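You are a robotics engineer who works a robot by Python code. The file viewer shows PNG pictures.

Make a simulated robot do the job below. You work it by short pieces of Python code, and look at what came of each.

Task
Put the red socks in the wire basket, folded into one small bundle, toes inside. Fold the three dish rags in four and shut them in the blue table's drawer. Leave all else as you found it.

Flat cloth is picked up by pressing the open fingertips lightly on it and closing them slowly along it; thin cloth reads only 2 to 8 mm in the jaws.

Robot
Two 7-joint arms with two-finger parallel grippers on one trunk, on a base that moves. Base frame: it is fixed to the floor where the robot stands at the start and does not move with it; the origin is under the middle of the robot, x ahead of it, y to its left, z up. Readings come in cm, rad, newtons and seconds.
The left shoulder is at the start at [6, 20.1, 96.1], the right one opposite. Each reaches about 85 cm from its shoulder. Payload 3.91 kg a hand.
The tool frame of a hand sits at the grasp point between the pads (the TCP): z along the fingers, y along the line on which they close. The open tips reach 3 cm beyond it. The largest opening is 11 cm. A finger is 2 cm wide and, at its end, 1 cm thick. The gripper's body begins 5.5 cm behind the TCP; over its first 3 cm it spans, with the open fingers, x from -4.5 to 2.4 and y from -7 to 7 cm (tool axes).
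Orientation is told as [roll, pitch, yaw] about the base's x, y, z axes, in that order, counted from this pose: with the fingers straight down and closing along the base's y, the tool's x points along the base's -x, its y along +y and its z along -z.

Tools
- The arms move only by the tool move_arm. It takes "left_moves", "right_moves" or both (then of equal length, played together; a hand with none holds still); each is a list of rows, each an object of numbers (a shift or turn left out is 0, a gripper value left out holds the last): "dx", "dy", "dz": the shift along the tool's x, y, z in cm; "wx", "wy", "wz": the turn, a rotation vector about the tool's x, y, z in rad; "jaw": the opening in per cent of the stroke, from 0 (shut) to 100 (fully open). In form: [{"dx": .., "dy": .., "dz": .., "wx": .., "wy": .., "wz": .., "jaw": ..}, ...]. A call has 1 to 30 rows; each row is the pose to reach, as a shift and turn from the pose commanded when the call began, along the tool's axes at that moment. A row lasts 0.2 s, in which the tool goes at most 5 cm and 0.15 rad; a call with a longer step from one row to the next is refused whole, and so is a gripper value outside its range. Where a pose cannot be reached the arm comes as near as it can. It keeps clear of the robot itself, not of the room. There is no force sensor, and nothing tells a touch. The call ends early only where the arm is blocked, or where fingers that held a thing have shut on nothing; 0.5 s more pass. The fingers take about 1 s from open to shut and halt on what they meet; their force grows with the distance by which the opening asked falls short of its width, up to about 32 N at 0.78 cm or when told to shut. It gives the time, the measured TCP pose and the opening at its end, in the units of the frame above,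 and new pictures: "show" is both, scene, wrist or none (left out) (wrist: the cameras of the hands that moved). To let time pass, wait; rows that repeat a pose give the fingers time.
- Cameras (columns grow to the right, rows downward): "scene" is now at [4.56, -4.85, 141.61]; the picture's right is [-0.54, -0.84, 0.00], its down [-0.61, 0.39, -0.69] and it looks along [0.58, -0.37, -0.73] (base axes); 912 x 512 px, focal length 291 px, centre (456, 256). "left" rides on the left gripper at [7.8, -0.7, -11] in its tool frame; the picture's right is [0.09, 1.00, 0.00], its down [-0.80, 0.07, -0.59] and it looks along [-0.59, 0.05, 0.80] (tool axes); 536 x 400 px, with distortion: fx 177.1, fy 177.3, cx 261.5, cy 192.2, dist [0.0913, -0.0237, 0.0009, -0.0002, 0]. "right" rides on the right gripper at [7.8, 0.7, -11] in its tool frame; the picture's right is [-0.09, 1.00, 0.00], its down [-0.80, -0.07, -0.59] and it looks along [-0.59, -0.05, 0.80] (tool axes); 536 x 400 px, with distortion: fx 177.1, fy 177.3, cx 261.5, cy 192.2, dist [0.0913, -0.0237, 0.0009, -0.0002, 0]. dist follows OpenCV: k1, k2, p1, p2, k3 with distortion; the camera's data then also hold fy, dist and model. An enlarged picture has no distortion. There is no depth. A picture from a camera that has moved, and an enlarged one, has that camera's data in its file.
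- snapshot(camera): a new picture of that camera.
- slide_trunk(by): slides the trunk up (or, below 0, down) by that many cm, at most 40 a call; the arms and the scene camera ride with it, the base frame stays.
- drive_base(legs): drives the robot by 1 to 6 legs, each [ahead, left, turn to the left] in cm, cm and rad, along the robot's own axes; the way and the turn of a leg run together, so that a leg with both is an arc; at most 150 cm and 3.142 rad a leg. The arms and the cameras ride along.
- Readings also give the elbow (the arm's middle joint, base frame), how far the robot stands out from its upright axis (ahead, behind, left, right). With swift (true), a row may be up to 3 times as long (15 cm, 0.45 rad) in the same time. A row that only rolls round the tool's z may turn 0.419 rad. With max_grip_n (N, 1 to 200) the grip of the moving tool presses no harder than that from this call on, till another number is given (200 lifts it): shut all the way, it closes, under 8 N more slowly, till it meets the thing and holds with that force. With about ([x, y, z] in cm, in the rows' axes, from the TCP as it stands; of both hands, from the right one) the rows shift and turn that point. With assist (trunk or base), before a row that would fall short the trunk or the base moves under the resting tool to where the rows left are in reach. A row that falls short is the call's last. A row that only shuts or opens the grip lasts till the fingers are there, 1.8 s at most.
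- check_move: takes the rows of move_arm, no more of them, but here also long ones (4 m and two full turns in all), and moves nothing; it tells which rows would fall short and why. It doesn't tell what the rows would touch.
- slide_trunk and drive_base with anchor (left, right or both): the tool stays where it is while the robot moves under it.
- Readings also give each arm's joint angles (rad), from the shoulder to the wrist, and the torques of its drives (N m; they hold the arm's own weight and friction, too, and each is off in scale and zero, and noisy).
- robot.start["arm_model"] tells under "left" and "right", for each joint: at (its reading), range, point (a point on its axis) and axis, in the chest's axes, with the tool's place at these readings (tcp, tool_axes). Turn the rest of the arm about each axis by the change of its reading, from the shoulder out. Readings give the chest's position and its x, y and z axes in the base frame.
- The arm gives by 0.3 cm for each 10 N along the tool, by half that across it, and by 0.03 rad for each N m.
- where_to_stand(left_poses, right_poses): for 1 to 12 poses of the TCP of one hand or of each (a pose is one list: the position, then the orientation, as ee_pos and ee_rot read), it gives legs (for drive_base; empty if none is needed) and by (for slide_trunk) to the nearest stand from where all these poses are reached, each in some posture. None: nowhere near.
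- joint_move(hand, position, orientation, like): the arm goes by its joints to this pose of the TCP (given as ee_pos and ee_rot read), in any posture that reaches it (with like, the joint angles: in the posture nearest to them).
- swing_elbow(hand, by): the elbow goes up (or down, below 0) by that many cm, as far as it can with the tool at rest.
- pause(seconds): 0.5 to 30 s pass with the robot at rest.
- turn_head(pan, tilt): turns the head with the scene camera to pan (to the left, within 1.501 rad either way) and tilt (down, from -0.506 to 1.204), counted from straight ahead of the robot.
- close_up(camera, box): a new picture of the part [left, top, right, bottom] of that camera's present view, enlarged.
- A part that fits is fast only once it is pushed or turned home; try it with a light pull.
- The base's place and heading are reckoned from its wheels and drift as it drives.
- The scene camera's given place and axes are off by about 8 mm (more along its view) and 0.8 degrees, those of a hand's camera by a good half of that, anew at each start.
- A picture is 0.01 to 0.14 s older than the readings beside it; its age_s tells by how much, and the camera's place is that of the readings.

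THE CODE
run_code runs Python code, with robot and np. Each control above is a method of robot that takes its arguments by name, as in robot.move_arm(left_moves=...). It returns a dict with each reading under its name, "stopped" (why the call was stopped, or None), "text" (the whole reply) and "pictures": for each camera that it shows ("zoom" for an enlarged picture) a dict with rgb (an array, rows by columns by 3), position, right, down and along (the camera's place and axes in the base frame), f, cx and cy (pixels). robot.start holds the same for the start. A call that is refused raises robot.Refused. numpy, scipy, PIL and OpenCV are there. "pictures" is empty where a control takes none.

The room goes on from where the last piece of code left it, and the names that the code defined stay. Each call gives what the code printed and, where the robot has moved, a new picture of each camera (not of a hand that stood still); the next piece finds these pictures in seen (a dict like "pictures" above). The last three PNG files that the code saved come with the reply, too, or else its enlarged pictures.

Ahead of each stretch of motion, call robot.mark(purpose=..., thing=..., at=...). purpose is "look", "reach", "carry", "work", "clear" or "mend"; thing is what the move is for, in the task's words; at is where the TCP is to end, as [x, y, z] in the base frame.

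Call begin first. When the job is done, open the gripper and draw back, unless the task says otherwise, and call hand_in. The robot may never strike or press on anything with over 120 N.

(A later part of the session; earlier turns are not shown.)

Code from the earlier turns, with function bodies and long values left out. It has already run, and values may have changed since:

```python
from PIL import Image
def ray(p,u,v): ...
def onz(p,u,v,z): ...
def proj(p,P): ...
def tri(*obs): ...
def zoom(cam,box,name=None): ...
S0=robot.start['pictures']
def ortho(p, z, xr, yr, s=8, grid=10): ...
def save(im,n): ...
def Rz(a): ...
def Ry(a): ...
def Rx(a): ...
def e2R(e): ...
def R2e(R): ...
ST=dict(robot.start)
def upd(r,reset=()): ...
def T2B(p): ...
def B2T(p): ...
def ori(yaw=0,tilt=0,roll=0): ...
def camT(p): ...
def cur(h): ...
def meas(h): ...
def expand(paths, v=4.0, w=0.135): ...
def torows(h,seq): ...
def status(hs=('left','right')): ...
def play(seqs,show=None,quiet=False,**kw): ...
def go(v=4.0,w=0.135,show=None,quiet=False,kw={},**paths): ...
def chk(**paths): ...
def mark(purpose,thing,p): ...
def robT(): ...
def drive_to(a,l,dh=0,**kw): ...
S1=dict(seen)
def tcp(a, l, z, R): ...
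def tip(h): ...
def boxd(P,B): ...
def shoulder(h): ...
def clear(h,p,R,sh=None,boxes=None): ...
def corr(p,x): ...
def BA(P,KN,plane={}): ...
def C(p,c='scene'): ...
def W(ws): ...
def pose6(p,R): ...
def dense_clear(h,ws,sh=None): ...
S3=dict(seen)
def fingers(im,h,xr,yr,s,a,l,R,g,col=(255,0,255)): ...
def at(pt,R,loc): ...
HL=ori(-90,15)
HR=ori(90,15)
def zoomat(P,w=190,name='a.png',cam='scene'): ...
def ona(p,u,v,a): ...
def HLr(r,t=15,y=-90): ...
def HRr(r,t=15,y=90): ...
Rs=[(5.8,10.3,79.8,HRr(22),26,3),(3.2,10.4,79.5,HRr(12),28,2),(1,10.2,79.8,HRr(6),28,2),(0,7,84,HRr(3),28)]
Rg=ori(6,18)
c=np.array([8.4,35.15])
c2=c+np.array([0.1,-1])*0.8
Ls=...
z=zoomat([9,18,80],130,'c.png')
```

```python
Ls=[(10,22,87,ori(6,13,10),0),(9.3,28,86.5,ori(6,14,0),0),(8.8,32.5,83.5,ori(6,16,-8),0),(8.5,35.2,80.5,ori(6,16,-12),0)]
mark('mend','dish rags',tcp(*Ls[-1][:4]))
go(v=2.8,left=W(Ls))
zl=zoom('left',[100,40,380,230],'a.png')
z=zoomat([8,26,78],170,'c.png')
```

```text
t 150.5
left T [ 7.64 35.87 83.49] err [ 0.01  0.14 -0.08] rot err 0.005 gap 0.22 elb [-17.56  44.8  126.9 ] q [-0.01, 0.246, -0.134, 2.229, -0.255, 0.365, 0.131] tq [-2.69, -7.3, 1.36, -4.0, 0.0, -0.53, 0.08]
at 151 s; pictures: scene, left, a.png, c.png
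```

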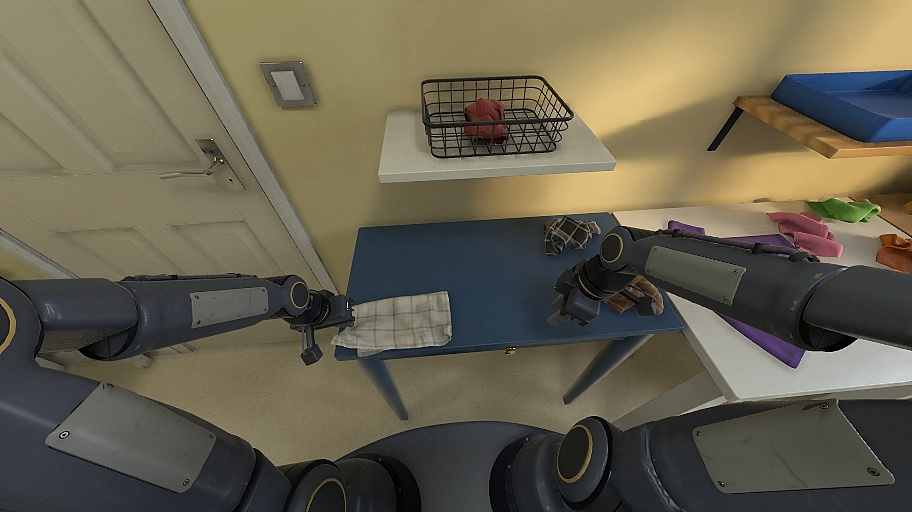

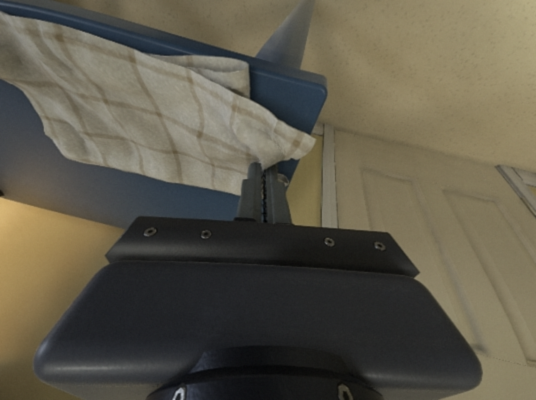

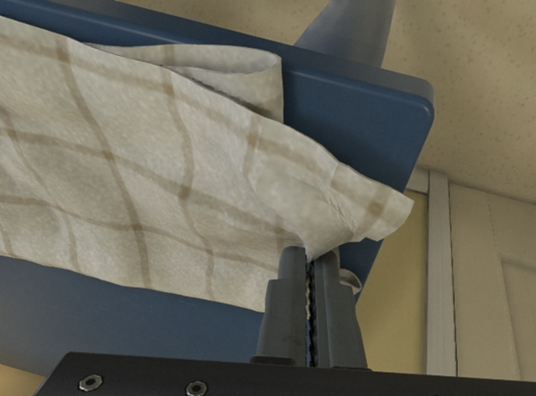

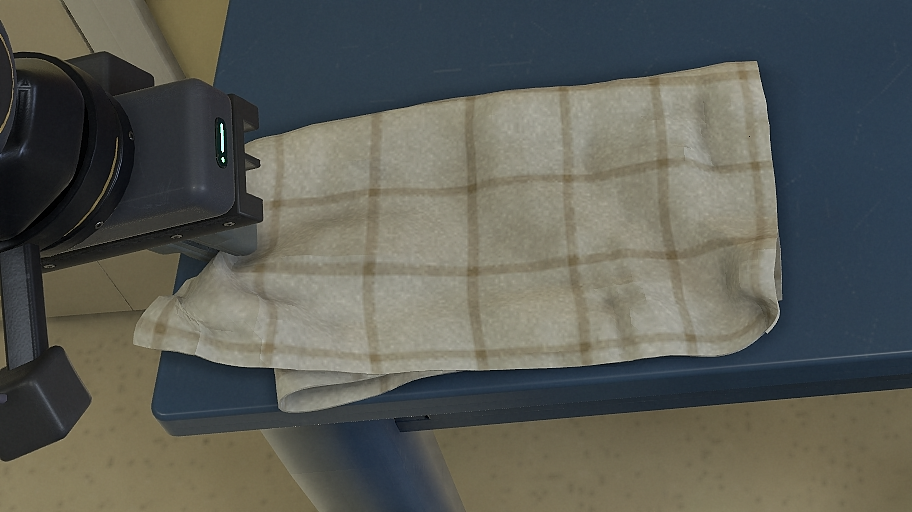

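```python
Rl=ori(6,16,-12)
mark('clear','dish rags',tcp(8,42,88,ori(-20,15)))
go(v=2.6,left=W([(8.5,37.4,79.6,Rl,0,2),(8.5,38.8,79.6,Rl,30,3),(8.3,41.5,81,Rl,30),(6,41,88,ori(-15,15,-4),30)]))
z=zoomat([8,26,78],190,'c.png')
zb=zoomat([11,-33,79],110,'a.png')
zr=zoom('right',[0,0,200,200],'b.png')
```

```text
t 153.0
left T [ 5.21 41.46 91.05] err [-0.1   0.05 -0.07] rot err 0.006 gap 3.35 elb [-25.74  45.22 127.8 ] q [0.173, 0.002, -0.003, 2.119, -0.239, 0.766, -0.344] tq [-1.8, -6.55, 1.92, -5.53, 0.26, -0.3, 0.07]
at 153 s; pictures: scene, left, c.png, a.png, b.png
```

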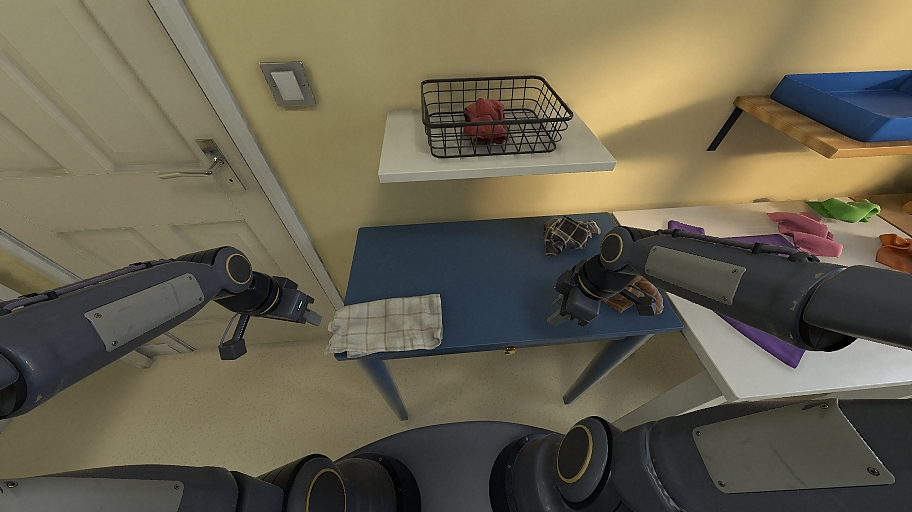

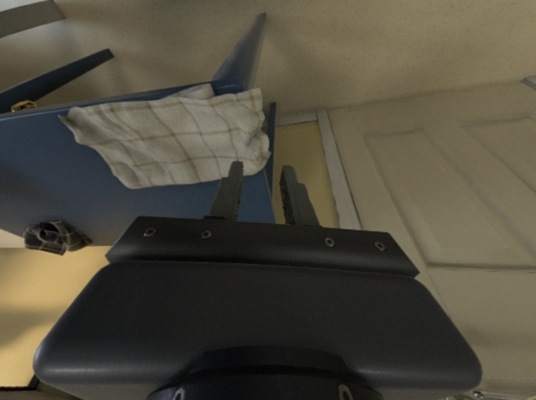

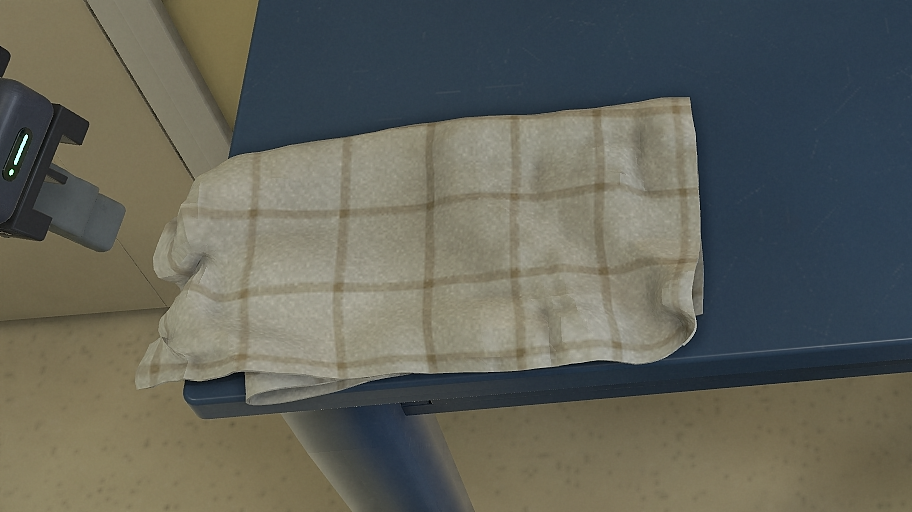

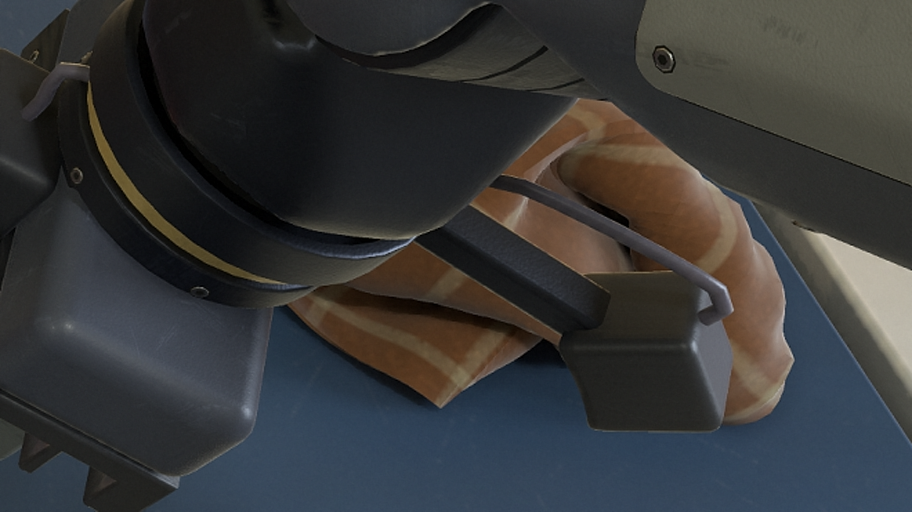

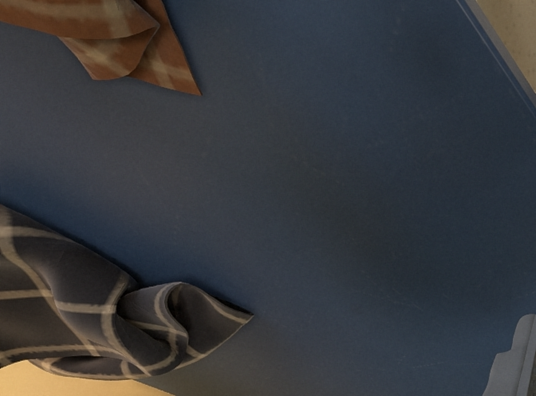

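```python
s1=C(S1['scene']); s3=C(S3['scene'])
print('white table FL',tri((s1,729,395),(s3,682,417)),onz(s1,729,395,77),'BL',onz(s1,613,212,77))
print('leg foot',onz(s1,612,428,0),onz(s1,567,404,0),onz(s1,404,420,0))
zf=C(zoom('scene',[540,300,912,512],'a.png'))
r0=C(S0['right'],'right')
print('base',[onz(r0,*q,25) for q in[(293,5),(315,36),(450,5)]])
Image.fromarray(S1['scene']['rgb'][180:512,500:912]).resize((1236,996),Image.LANCZOS).save('b.png')
print(ST['stands out'])
```

```text
white table FL (array([-13.21, -46.55,  74.76]), [0.11, 0.11]) [-13.56 -44.54  77.  ] BL [ 44.8  -46.55  77.  ]
leg foot [ -5.73 -54.29   0.  ] [  5.17 -38.5    0.  ] [ 5.49 33.97  0.  ]
base [array([-25.46,  18.28,  25.  ]), array([-20.39,  26.83,  25.  ]), array([-32.45,  62.22,  25.  ])]
[40.0, 29.0, 38.0, 38.0]
at 153 s; pictures: a.png, b.png
```

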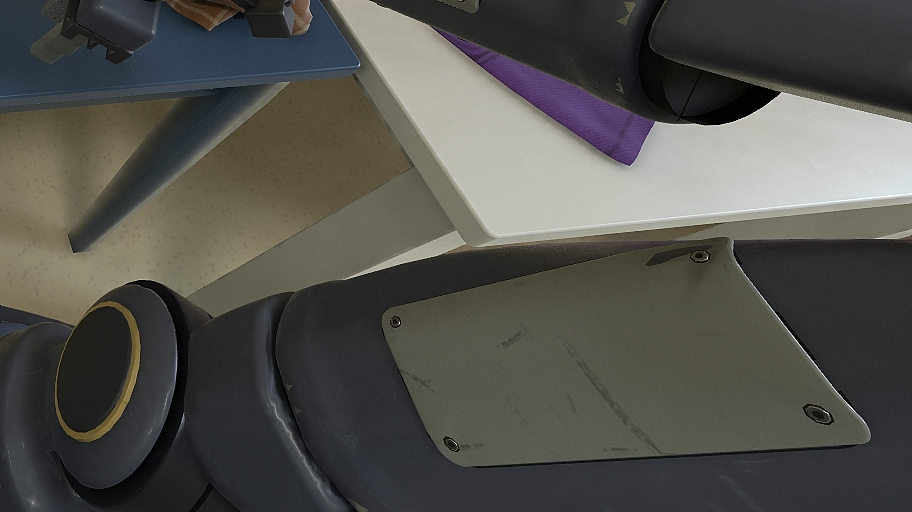

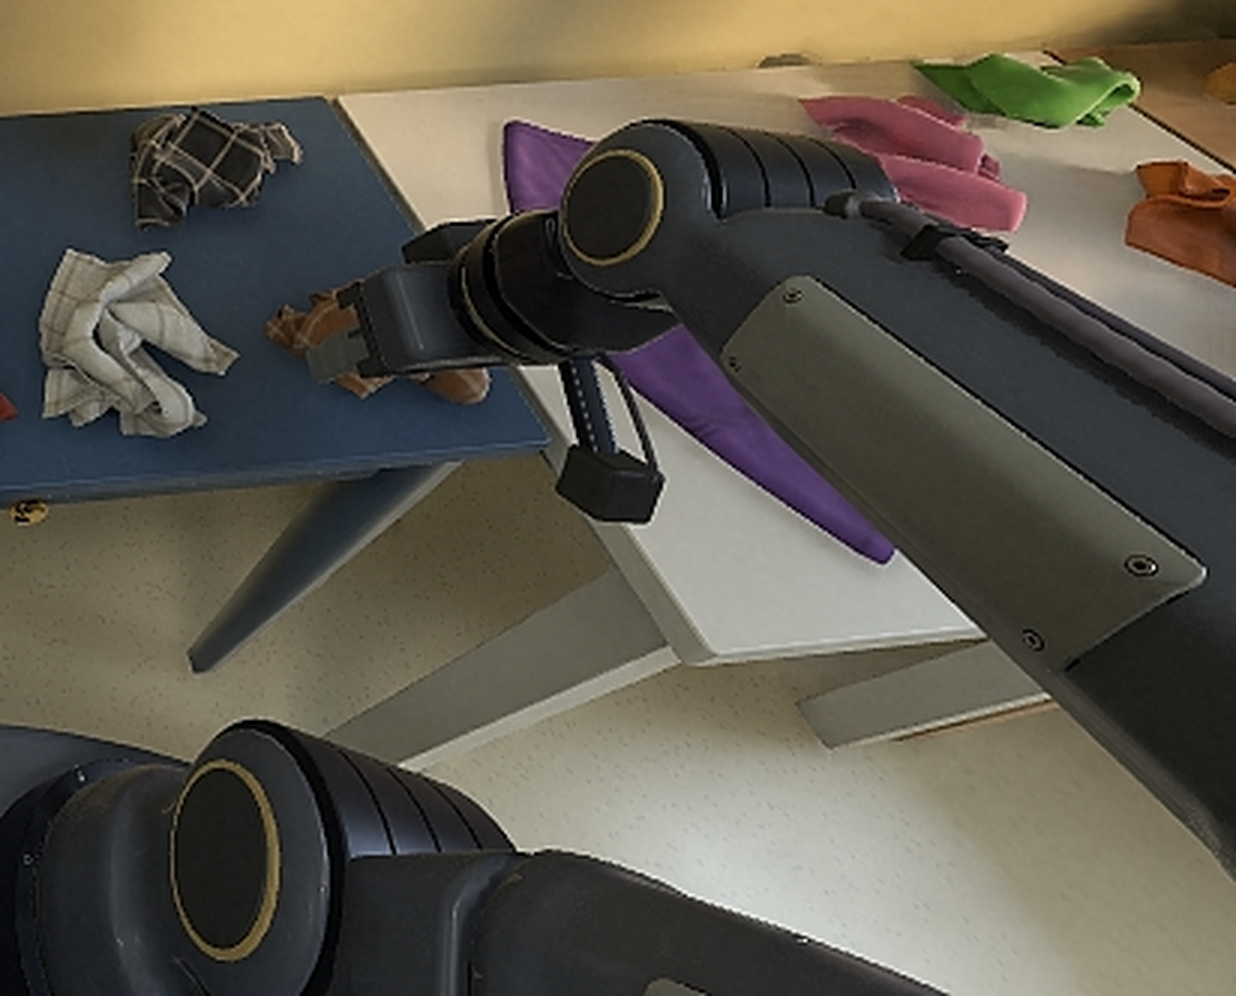

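```python
mark('reach','dish rags',tcp(1.5,-40,87.5,ori(60,15)))
drive_to(-33,-17)
status()
zt=C(zoom('scene',[230,200,600,375],'c.png'))
save(ortho(zt,78,(-5,47),(-48,42),10,5),'b.png')
zb=zoomat([11,-33,79],130,'a.png')
```

```text
None (array([-32.75, -16.21]), -0.0050000000000000044)
left T [ 4.22 11.62 91.01] err [0. 0. 0.] rot err 0.000 gap 3.35 elb [-26.75  15.46 127.8 ] q [0.173, 0.003, -0.003, 2.119, -0.237, 0.766, -0.344] tq [-2.31, -6.28, 1.95, -4.53, 0.14, -0.31, 0.02]
right T [  0.76 -40.38  90.57] err [0. 0. 0.] rot err 0.000 gap 3.16 elb [-27.67 -47.47 128.  ] q [0.55, -0.028, 0.417, 2.187, -0.124, 0.836, -1.121] tq [-1.41, -6.84, 1.55, -5.15, 0.05, -0.09, -0.04]
at 155 s; pictures: scene, right, left, c.png, b.png, a.png
```

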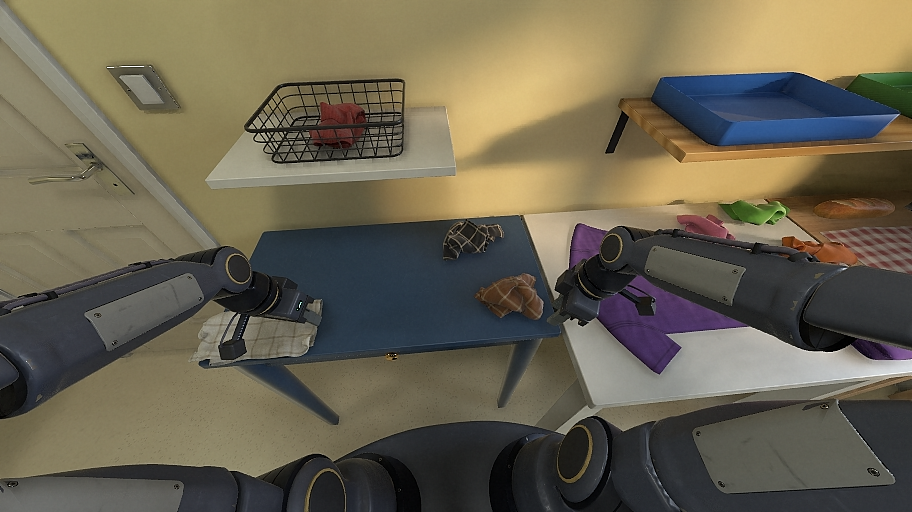

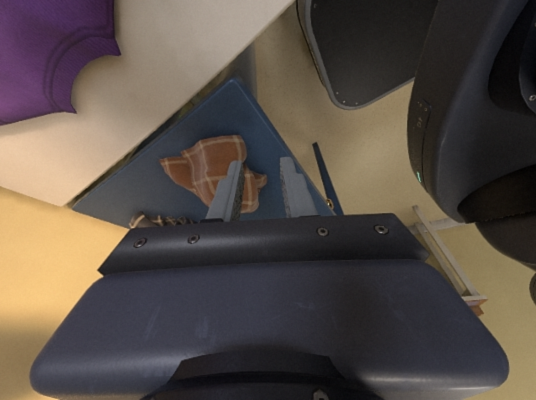

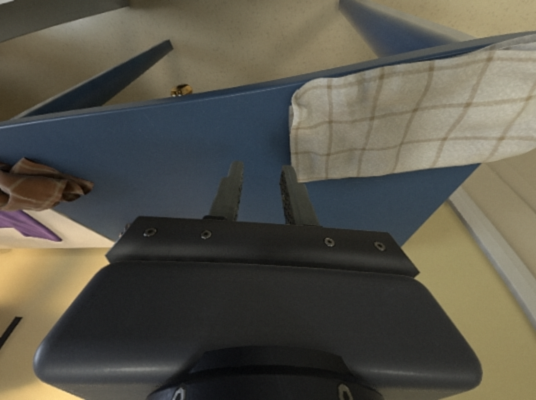

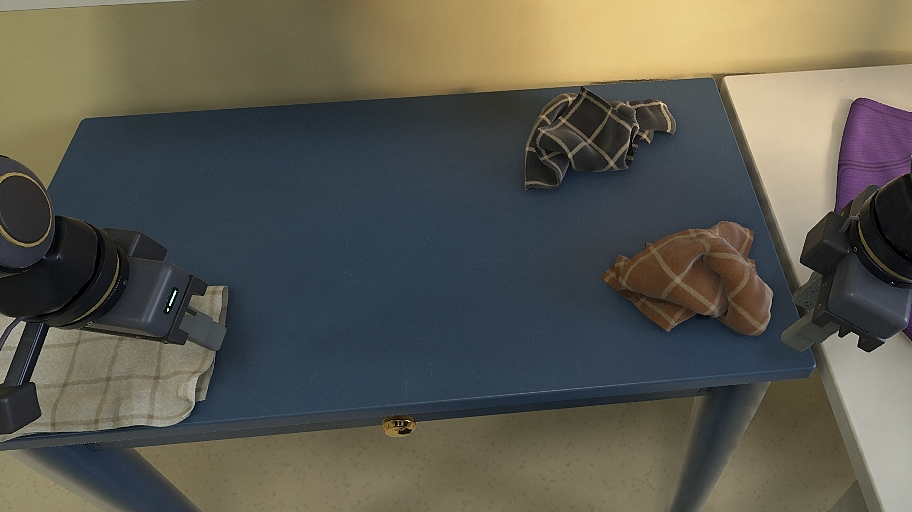

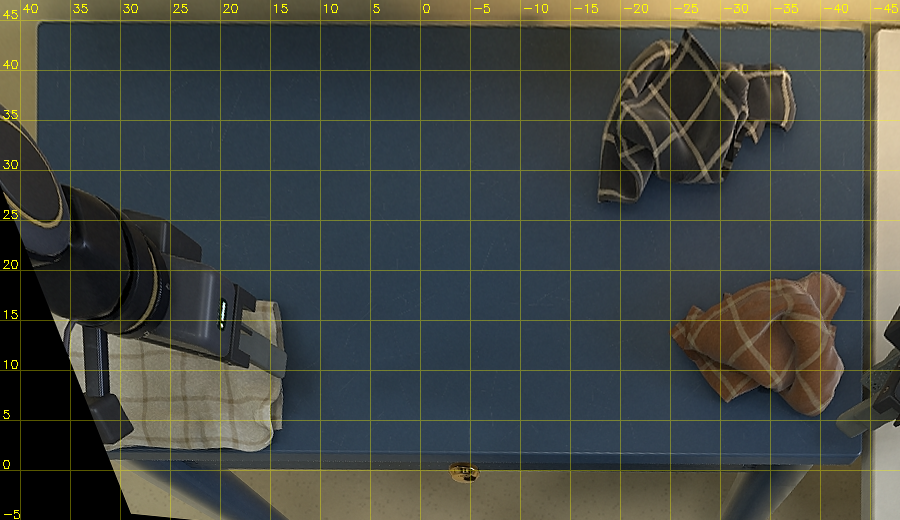

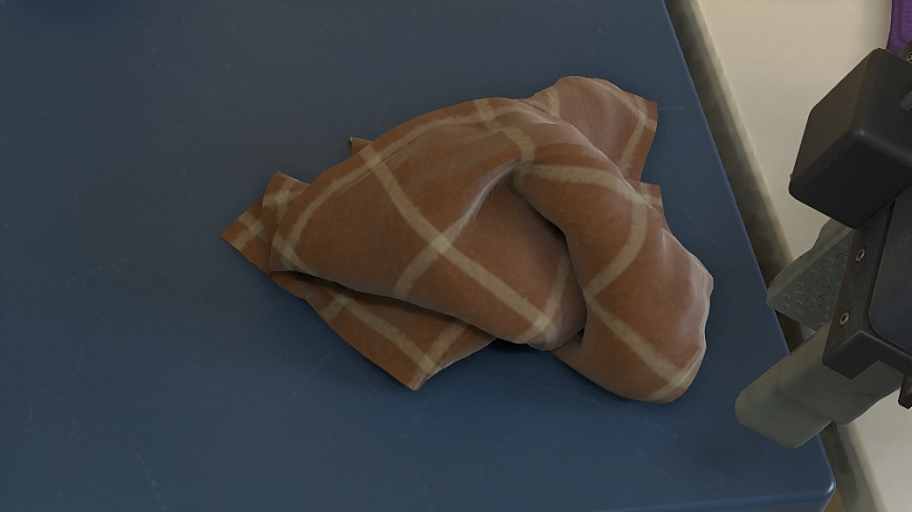

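```python
def boost(im,g=1.0):
    x=im.astype(np.float32); lo,hi=np.percentile(x,0.5),np.percentile(x,99.7)
    return (np.clip((x-lo)/(hi-lo),0,1)**g*255).astype(np.uint8)
zb=C(zoom('scene',[465,268,557,324])); save(boost(zb['rgb'],.85),'a.png')
zbl=C(zoom('left',[0,145,105,225]),'left'); zbr=C(zoom('right',[150,120,280,220]),'right')
save(np.hstack([boost(zbl['rgb'],.8),boost(zbr['rgb'],.8)]),'b.png')
zd=C(zoom('scene',[428,213,516,266])); save(boost(zd['rgb'],.7),'c.png')
```

```text
at 155 s; pictures: a.png, b.png, c.png
```

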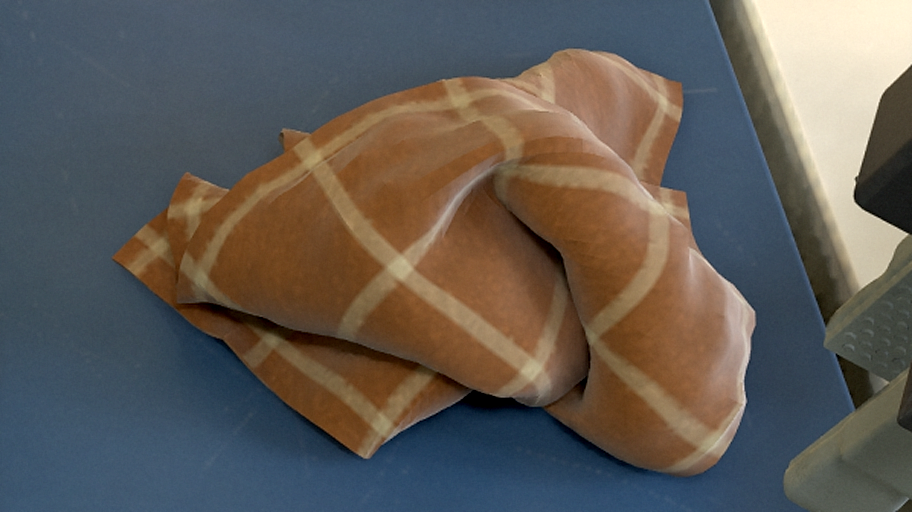

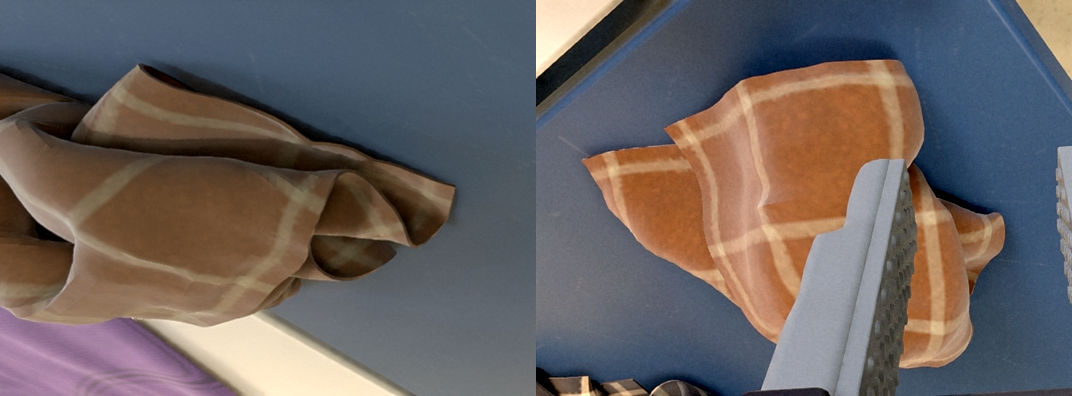

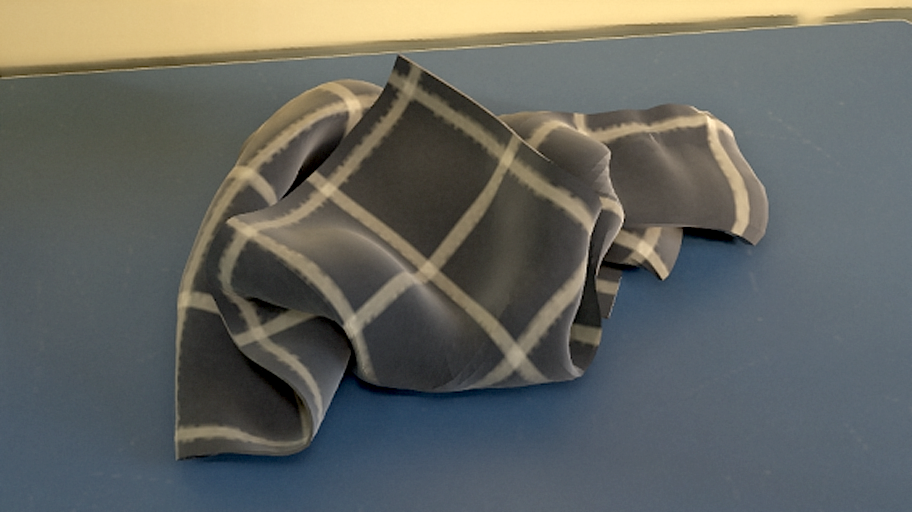

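```python
print('P5',tri((zb,686,192),(zbr,665-536,128)))
print('P5 cross',tri((zb,662,207),(zbr,683-536,137)))
print('P4',tri((zb,682,82),(zbr,583-536,160)))
print('side',tri((zb,755,318),(zbr,745-536,80)))
print('P1',tri((zb,112,258),(zbl,456,186)),'fold',tri((zb,188,172),(zbl,411,246)),tri((zb,177,302),(zbl,342,171)))
save(np.hstack([ortho(zb,80,(2,24),(-46,-22),20,2),ortho(zbr,80,(2,24),(-46,-22),20,2)]),'a.png')
```

```text
P5 (array([ 14.02, -41.53,  78.02]), [0.23, 0.23])
P5 cross (array([ 13.83, -40.82,  77.87]), [0.1, 0.1])
P4 (array([ 17.87, -42.46,  78.05]), [0.26, 0.26])
side (array([  8.88, -41.72,  79.52]), [0.15, 0.15])
P1 (array([ 13.66, -24.82,  78.04]), [0.07, 0.07]) fold (array([ 15.09, -27.13,  79.82]), [0.12, 0.12]) (array([ 11.16, -26.22,  79.43]), [0.06, 0.06])
at 155 s; pictures: a.png
```

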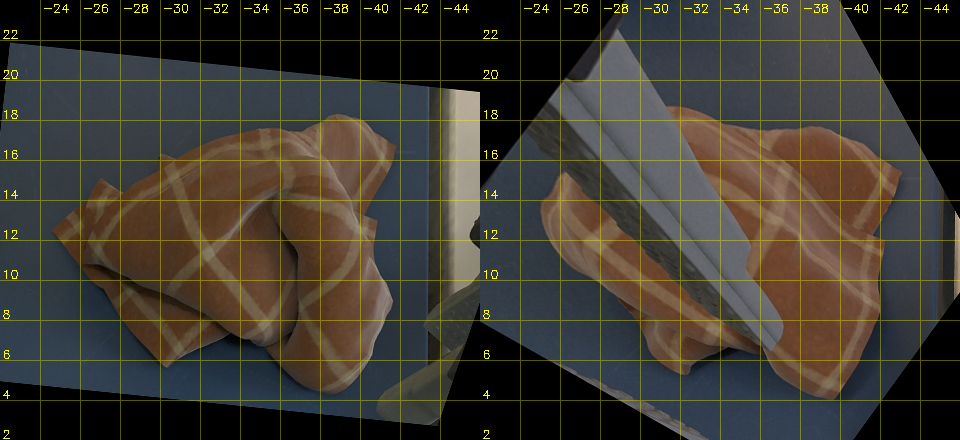

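```python
RRp=ori(88,22); cP=np.array([11.7,-40.2])
Rs=[(7,-41,85.5,ori(75,19),29),(*cP,82.5,RRp,29)]
Ls=[(5,-3,88,ori(-45,16),30),(8,-16,86,ori(-70,16),30)]
print(dense_clear('left',Ls),dense_clear('right',Rs)); chk(left=W(Ls),right=W(Rs))
mark('reach','dish rags',tcp(*cP,77.85,RRp))
go(left=W(Ls),right=W(Rs))
zr=C(zoom('right',[180,70,350,200],'b.png'),'right')
save(fingers(ortho(zr,78.5,(5,20),(-46,-32),34,2),'r',(5,20),(-46,-32),34,*cP,RRp,3.2),'c.png')
```

```text
(np.float64(37.8), 7.6) (np.float64(41.3), 23.0)
every row is in reach
t 157.8
left T [  7.75 -15.19  89.19] err [0.03 0.03 0.06] rot err 0.005 gap 3.35 elb [-11.24  10.78 125.2 ] q [-0.22, 0.492, 0.335, 1.911, -0.403, 0.761, -0.426] tq [-3.04, -10.62, 3.27, -4.88, 0.18, -0.39, -0.01]
right T [ 11.69 -41.43  85.57] err [ 0.03 -0.1  -0.05] rot err 0.003 gap 3.16 elb [-14.28 -54.27 121.9 ] q [0.559, 0.457, 0.428, 1.775, -0.18, 0.946, -1.606] tq [-3.87, -14.03, 3.52, -3.99, 0.23, 0.1, -0.01]
at 158 s; pictures: scene, right, left, b.png, c.png
```

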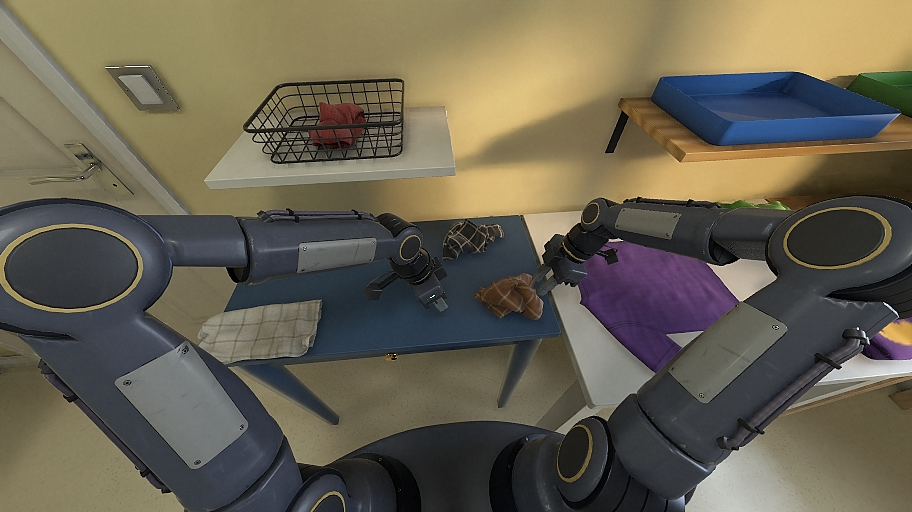

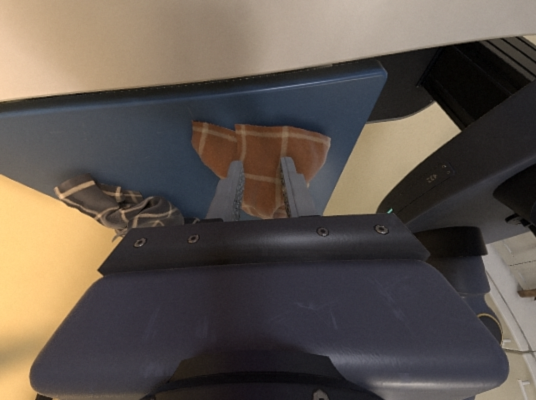

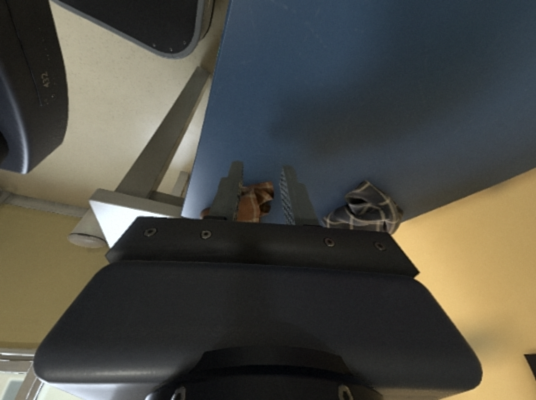

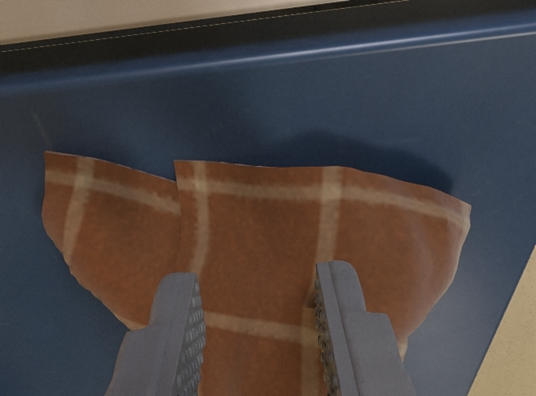

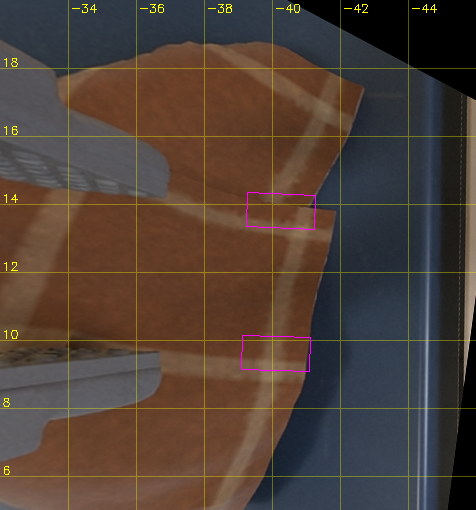

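```python
cP=np.array([11.45,-40.3])
go(v=2,right=W([(*cP,79.3,RRp,29),(*cP,77.9,RRp,29,2),(12.0,-40.3,77.95,RRp,0,6),(12.0,-40.3,78.0,RRp,0,2)]))
zr=C(zoom('right',[190,100,340,210],'b.png'),'right')
```

```text
t 166.0
right T [ 11.98 -41.57  81.27] err [ 0.02 -0.15  0.15] rot err 0.005 gap 0.62 elb [-11.96 -55.2  119.9 ] q [0.565, 0.552, 0.396, 1.785, -0.22, 0.85, -1.62] tq [-2.97, -12.7, 2.58, -2.77, -0.2, -0.18, -0.08]
at 166 s; pictures: scene, right, b.png
```

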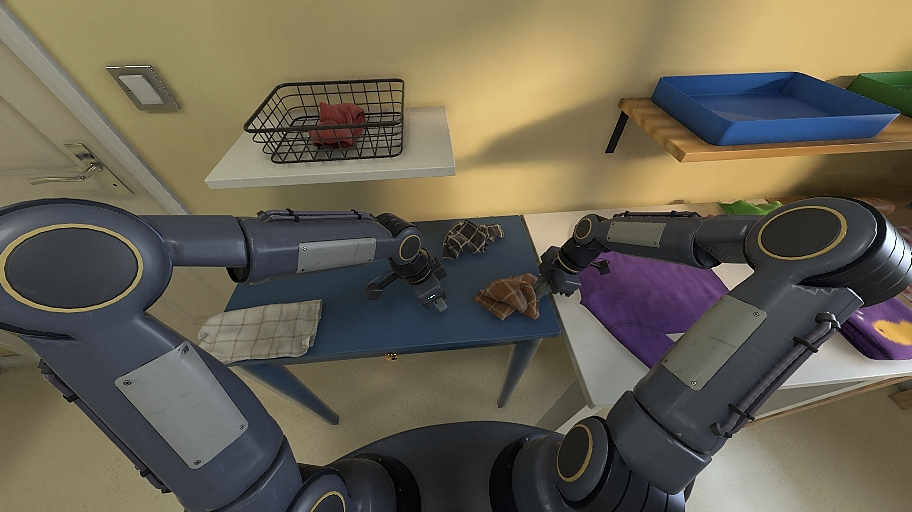

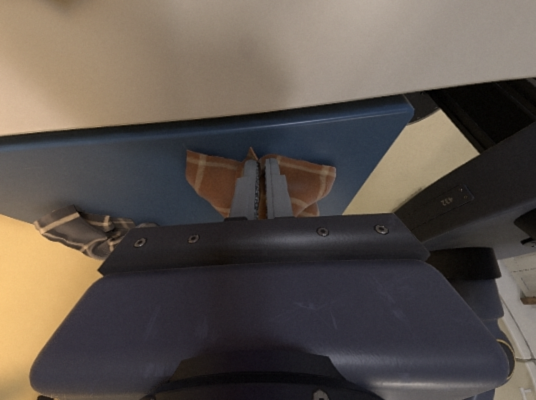

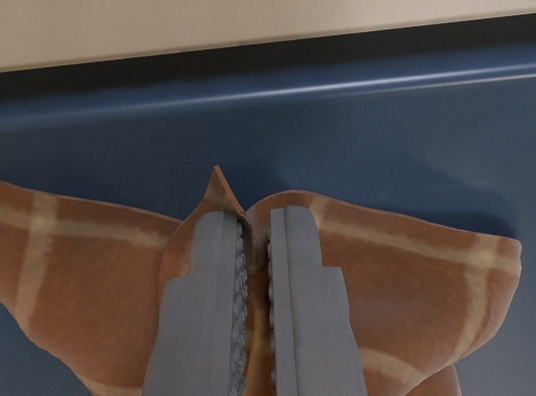

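```python
RLp=ori(-90,20)
mark('work','dish rags',tcp(13,-43,89,RRp))
go(v=2.5,right=W([(12.3,-41,83,RRp,0),(13,-43,89,RRp,0)]),left=W([(10,-19,85,ori(-82,18),30),(12.5,-23,83.5,RLp,30)]))
z=zoomat([12,-34,82],130,'a.png')
zl=C(zoom('left',[170,70,360,210],'b.png'),'left')
zr=C(zoom('right',[150,50,380,220],'c.png'),'right')
```

```text
t 168.3
right T [ 12.89 -44.17  91.98] err [-0.07 -0.05 -0.14] rot err 0.007 gap 0.22 elb [-16.23 -53.54 123.1 ] q [0.571, 0.386, 0.445, 1.618, -0.134, 1.173, -1.641] tq [-3.5, -14.27, 3.46, -4.69, 0.37, 0.04, -0.06]
left T [ 12.54 -22.01  86.67] err [ 0.04 -0.04  0.04] rot err 0.004 gap 3.35 elb [ -3.53   7.86 120.3 ] q [-0.192, 0.777, 0.438, 1.634, -0.422, 0.822, -0.757] tq [-4.75, -14.02, 3.99, -4.54, 0.27, -0.43, 0.02]
at 168 s; pictures: scene, right, left, a.png, b.png, c.png
```

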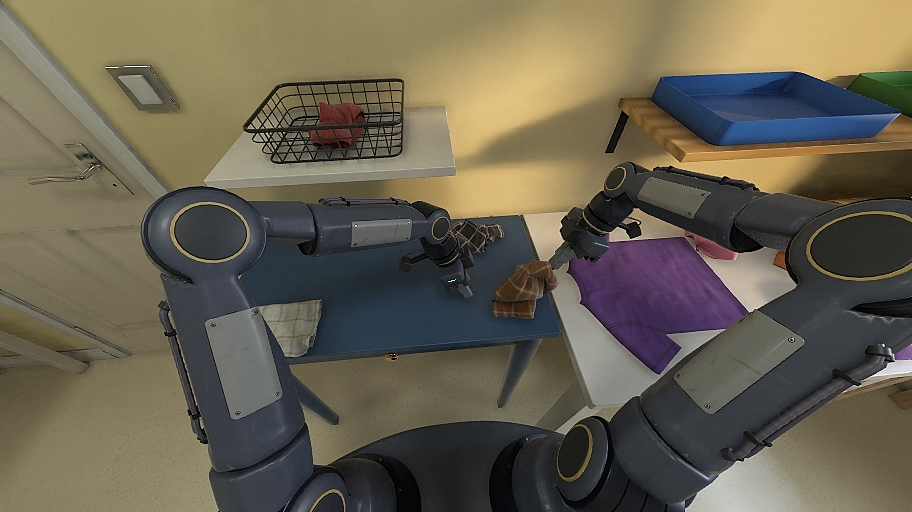

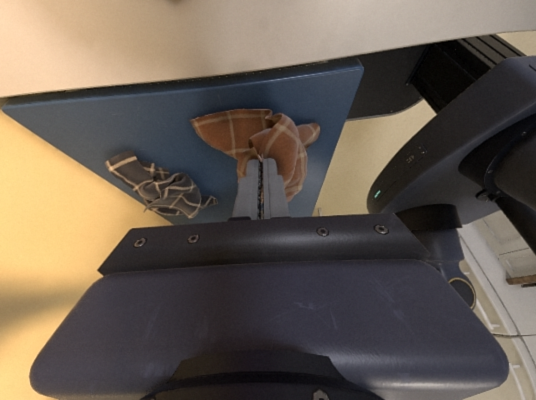

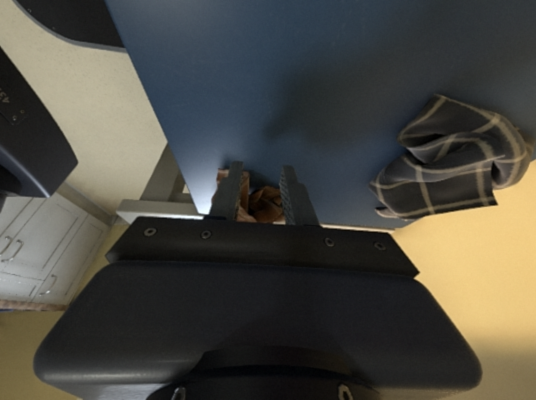

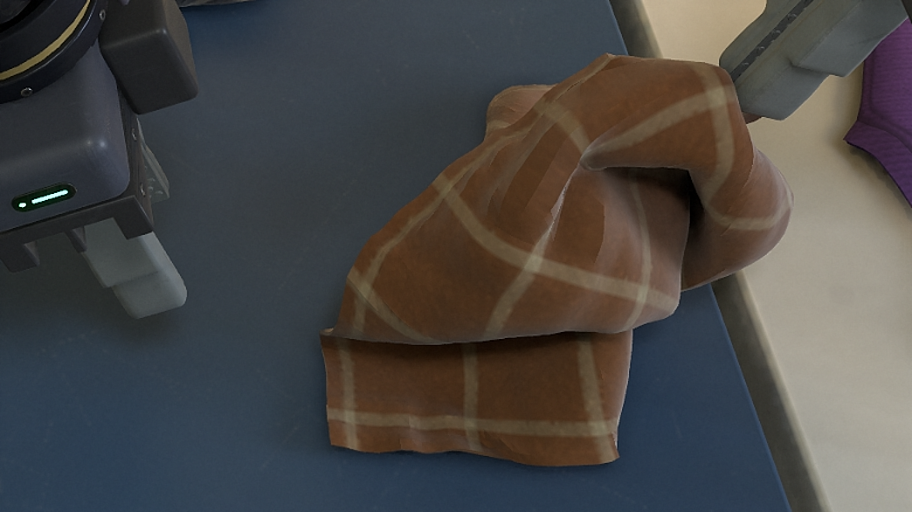

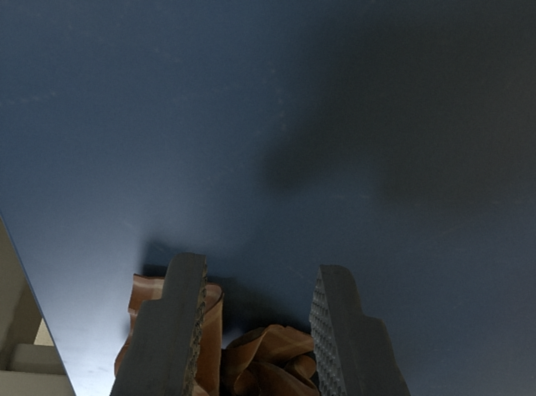

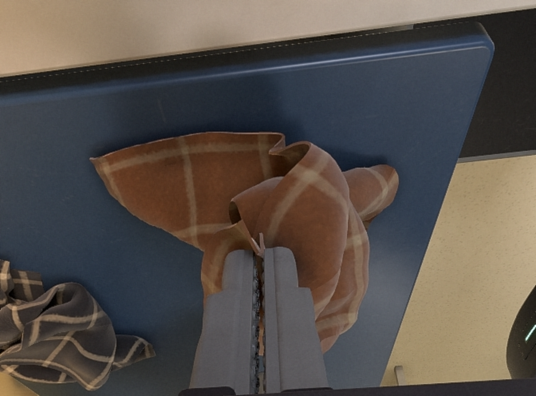

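```python
print('P1',tri((z,331,445),(zl,133,275)),onz(z,331,445,78.15),onz(z,321,338,78.3),onz(z,470,453,78.15),onz(z,618,460,78.2))
P1=onz(z,331,445,78.15)[:2]; e_side=onz(z,470,453,78.15)[:2]-P1; e_side/=np.linalg.norm(e_side); e_held=np.array([-e_side[1],e_side[0]])
yaw=np.degrees(np.arctan2(e_side[0],-e_side[1])); print(e_side,e_held,yaw)
RLp=ori(yaw,20); cL=P1+e_side*(0.6+1.5)+e_held*1.55
print(cL); chk(left=W([(*cL,81,RLp,27)]))
mark('reach','dish rags',tcp(*cL,77.85,RLp))
go(v=3,left=W([(*cL,81,RLp,27)]))
zl=C(zoom('left',[180,80,350,210],'b.png'),'left')
save(fingers(ortho(zl,78.2,(1,15),(-38,-24),34,2),'r',(1,15),(-38,-24),34,*cL,RLp,3.0),'c.png')
```

```text
P1 (array([  7.01, -28.8 ,  78.98]), [0.03, 0.03]) [  7.49 -28.97  78.15] [ 11.78 -29.38  78.3 ] [  6.68 -33.74  78.15] [  5.86 -38.78  78.2 ]
[-0.17 -0.99] [ 0.99 -0.17] -9.660798299943623
[  8.67 -31.3 ]
every row is in reach
t 171.0
left T [  7.69 -31.17  84.19] err [ 0.03 -0.04  0.06] rot err 0.004 gap 3.05 elb [-14.8  -11.68 123.6 ] q [-1.107, 0.92, -0.302, 1.646, -0.356, 0.642, 0.984] tq [-2.96, -13.5, -0.78, -5.51, -0.13, -0.35, 0.05]
at 171 s; pictures: scene, left, b.png, c.png
```

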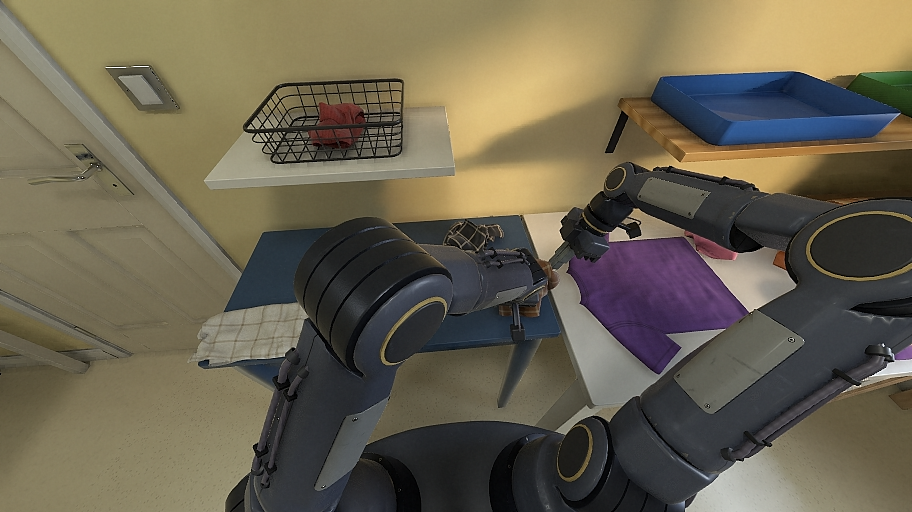

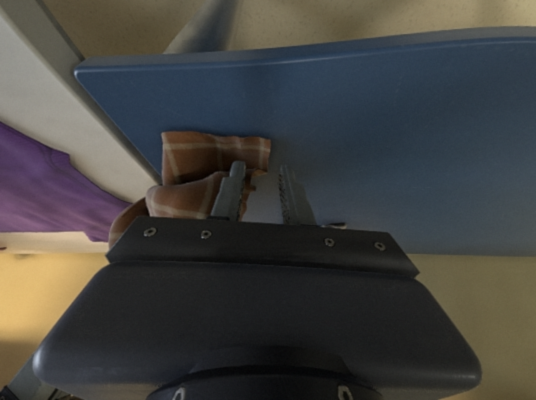

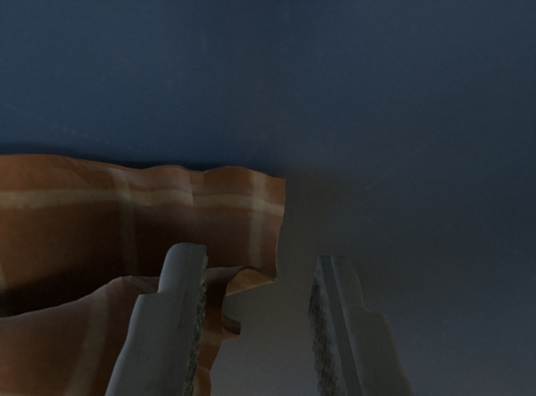

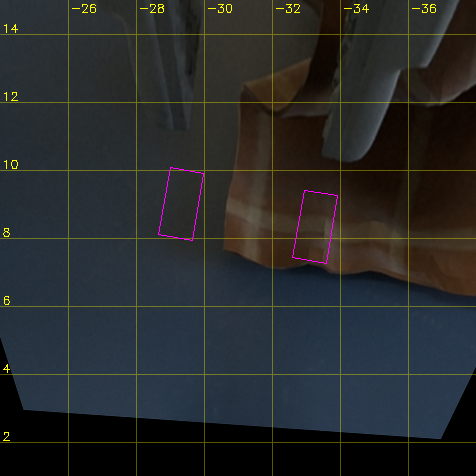

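```python
zl=C(zoom('left',[180,80,350,210]),'left'); P1=onz(zl,286,179,78.25)[:2]; print(P1)
cL=P1+e_side*2.1+e_held*1.5; c2=cL+e_side*0.3
go(v=2,left=W([(*cL,79.5,RLp,27),(*cL,77.85,RLp,27,2)]))
zoom('left',[190,100,340,210],'a.png')
go(v=2,left=W([(*c2,77.9,RLp,0,6),(*c2,77.95,RLp,0,2)]))
zoom('left',[190,100,340,210],'b.png');
```

```text
[  7.67 -30.52]
t 172.3
left T [  7.84 -32.76  81.29] err [ 0.06 -0.09  0.31] rot err 0.002 gap 3.02 elb [-14.09 -13.97 121.79] q [-1.107, 1.009, -0.3, 1.609, -0.353, 0.592, 1.012] tq [-2.13, -12.06, 0.18, -3.18, 0.1, -0.39, -0.01]
t 175.8
left T [  7.79 -33.05  81.29] err [ 0.06 -0.08  0.21] rot err 0.007 gap 0.27 elb [-14.16 -14.1  121.7 ] q [-1.112, 1.011, -0.302, 1.607, -0.351, 0.586, 1.019] tq [-3.35, -12.0, -0.18, -3.54, 0.05, -0.25, 0.04]
at 176 s; pictures: scene, left, a.png, b.png
```

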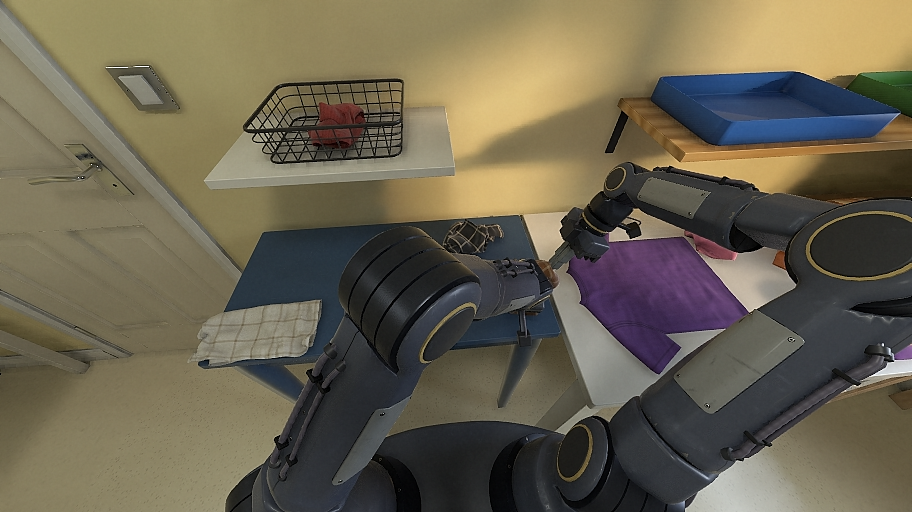

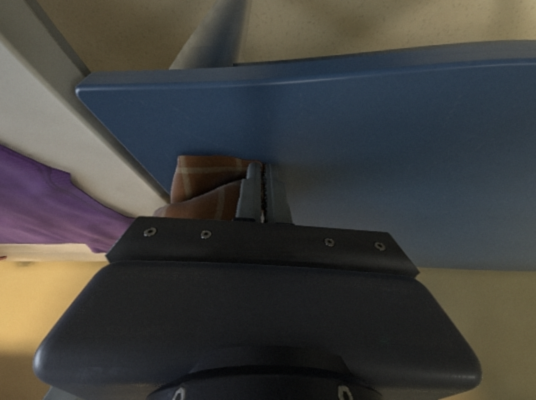

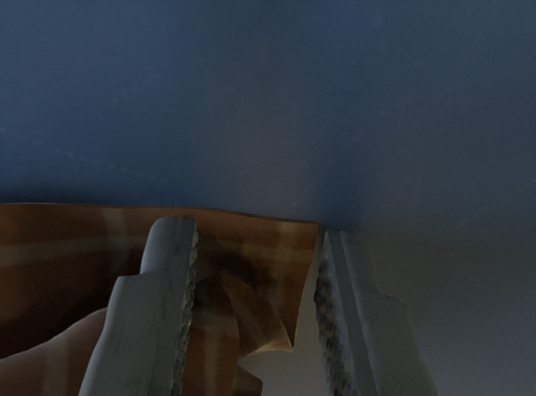

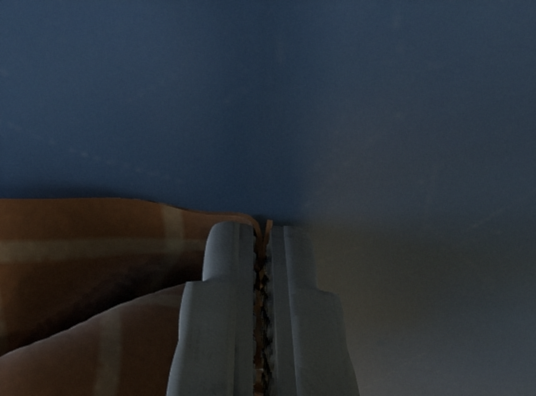

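```python
Ls=[(8,-30,82,ori(-25,20),0),(7,-25,90,ori(-55,18),0),(5,-18,101,ori(-85,15),0),(4,-5,109,HL,0),(3,9,110,HL,0)]
Rs=[(12.5,-43.5,90,RRp,0),(9.5,-43,95,ori(89,19),0),(6,-38,103,HR,0),(4,-26,109,HR,0),(3,-13,110,HR,0)]
print(dense_clear('left',Ls),dense_clear('right',Rs)); chk(left=W(Ls),right=W(Rs))
mark('carry','dish rags',tcp(*Ls[-1][:4]))
go(v=4,left=W(Ls),right=W(Rs))
z=zoomat([3,-2,96],320)
zl=zoom('left',[180,40,360,190],'b.png');zr=zoom('right',[180,60,360,200],'c.png')
```

```text
(np.float64(48.8), 8.5) (np.float64(50.6), 11.5)
every row is in reach
t 179.9
left T [  2.91   9.01 113.19] err [-0.09 -0.77  0.06] rot err 0.033 gap 0.27 elb [-28.02  15.54 127.8 ] q [-0.021, -0.035, 0.054, 1.459, -0.056, 1.721, -1.515] tq [5.18, -8.02, -4.99, -8.66, -5.47, 0.32, 0.02]
right T [  2.76 -12.83 113.19] err [-0.24  0.94  0.06] rot err 0.032 gap 0.22 elb [-13.79 -44.41 126.2 ] q [-0.208, 0.407, 0.826, 1.37, -0.325, 1.541, -0.565] tq [3.79, -13.73, -2.26, -4.14, -3.3, 4.71, 0.01]
at 182 s; pictures: scene, right, left, a.png, b.png, c.png
```

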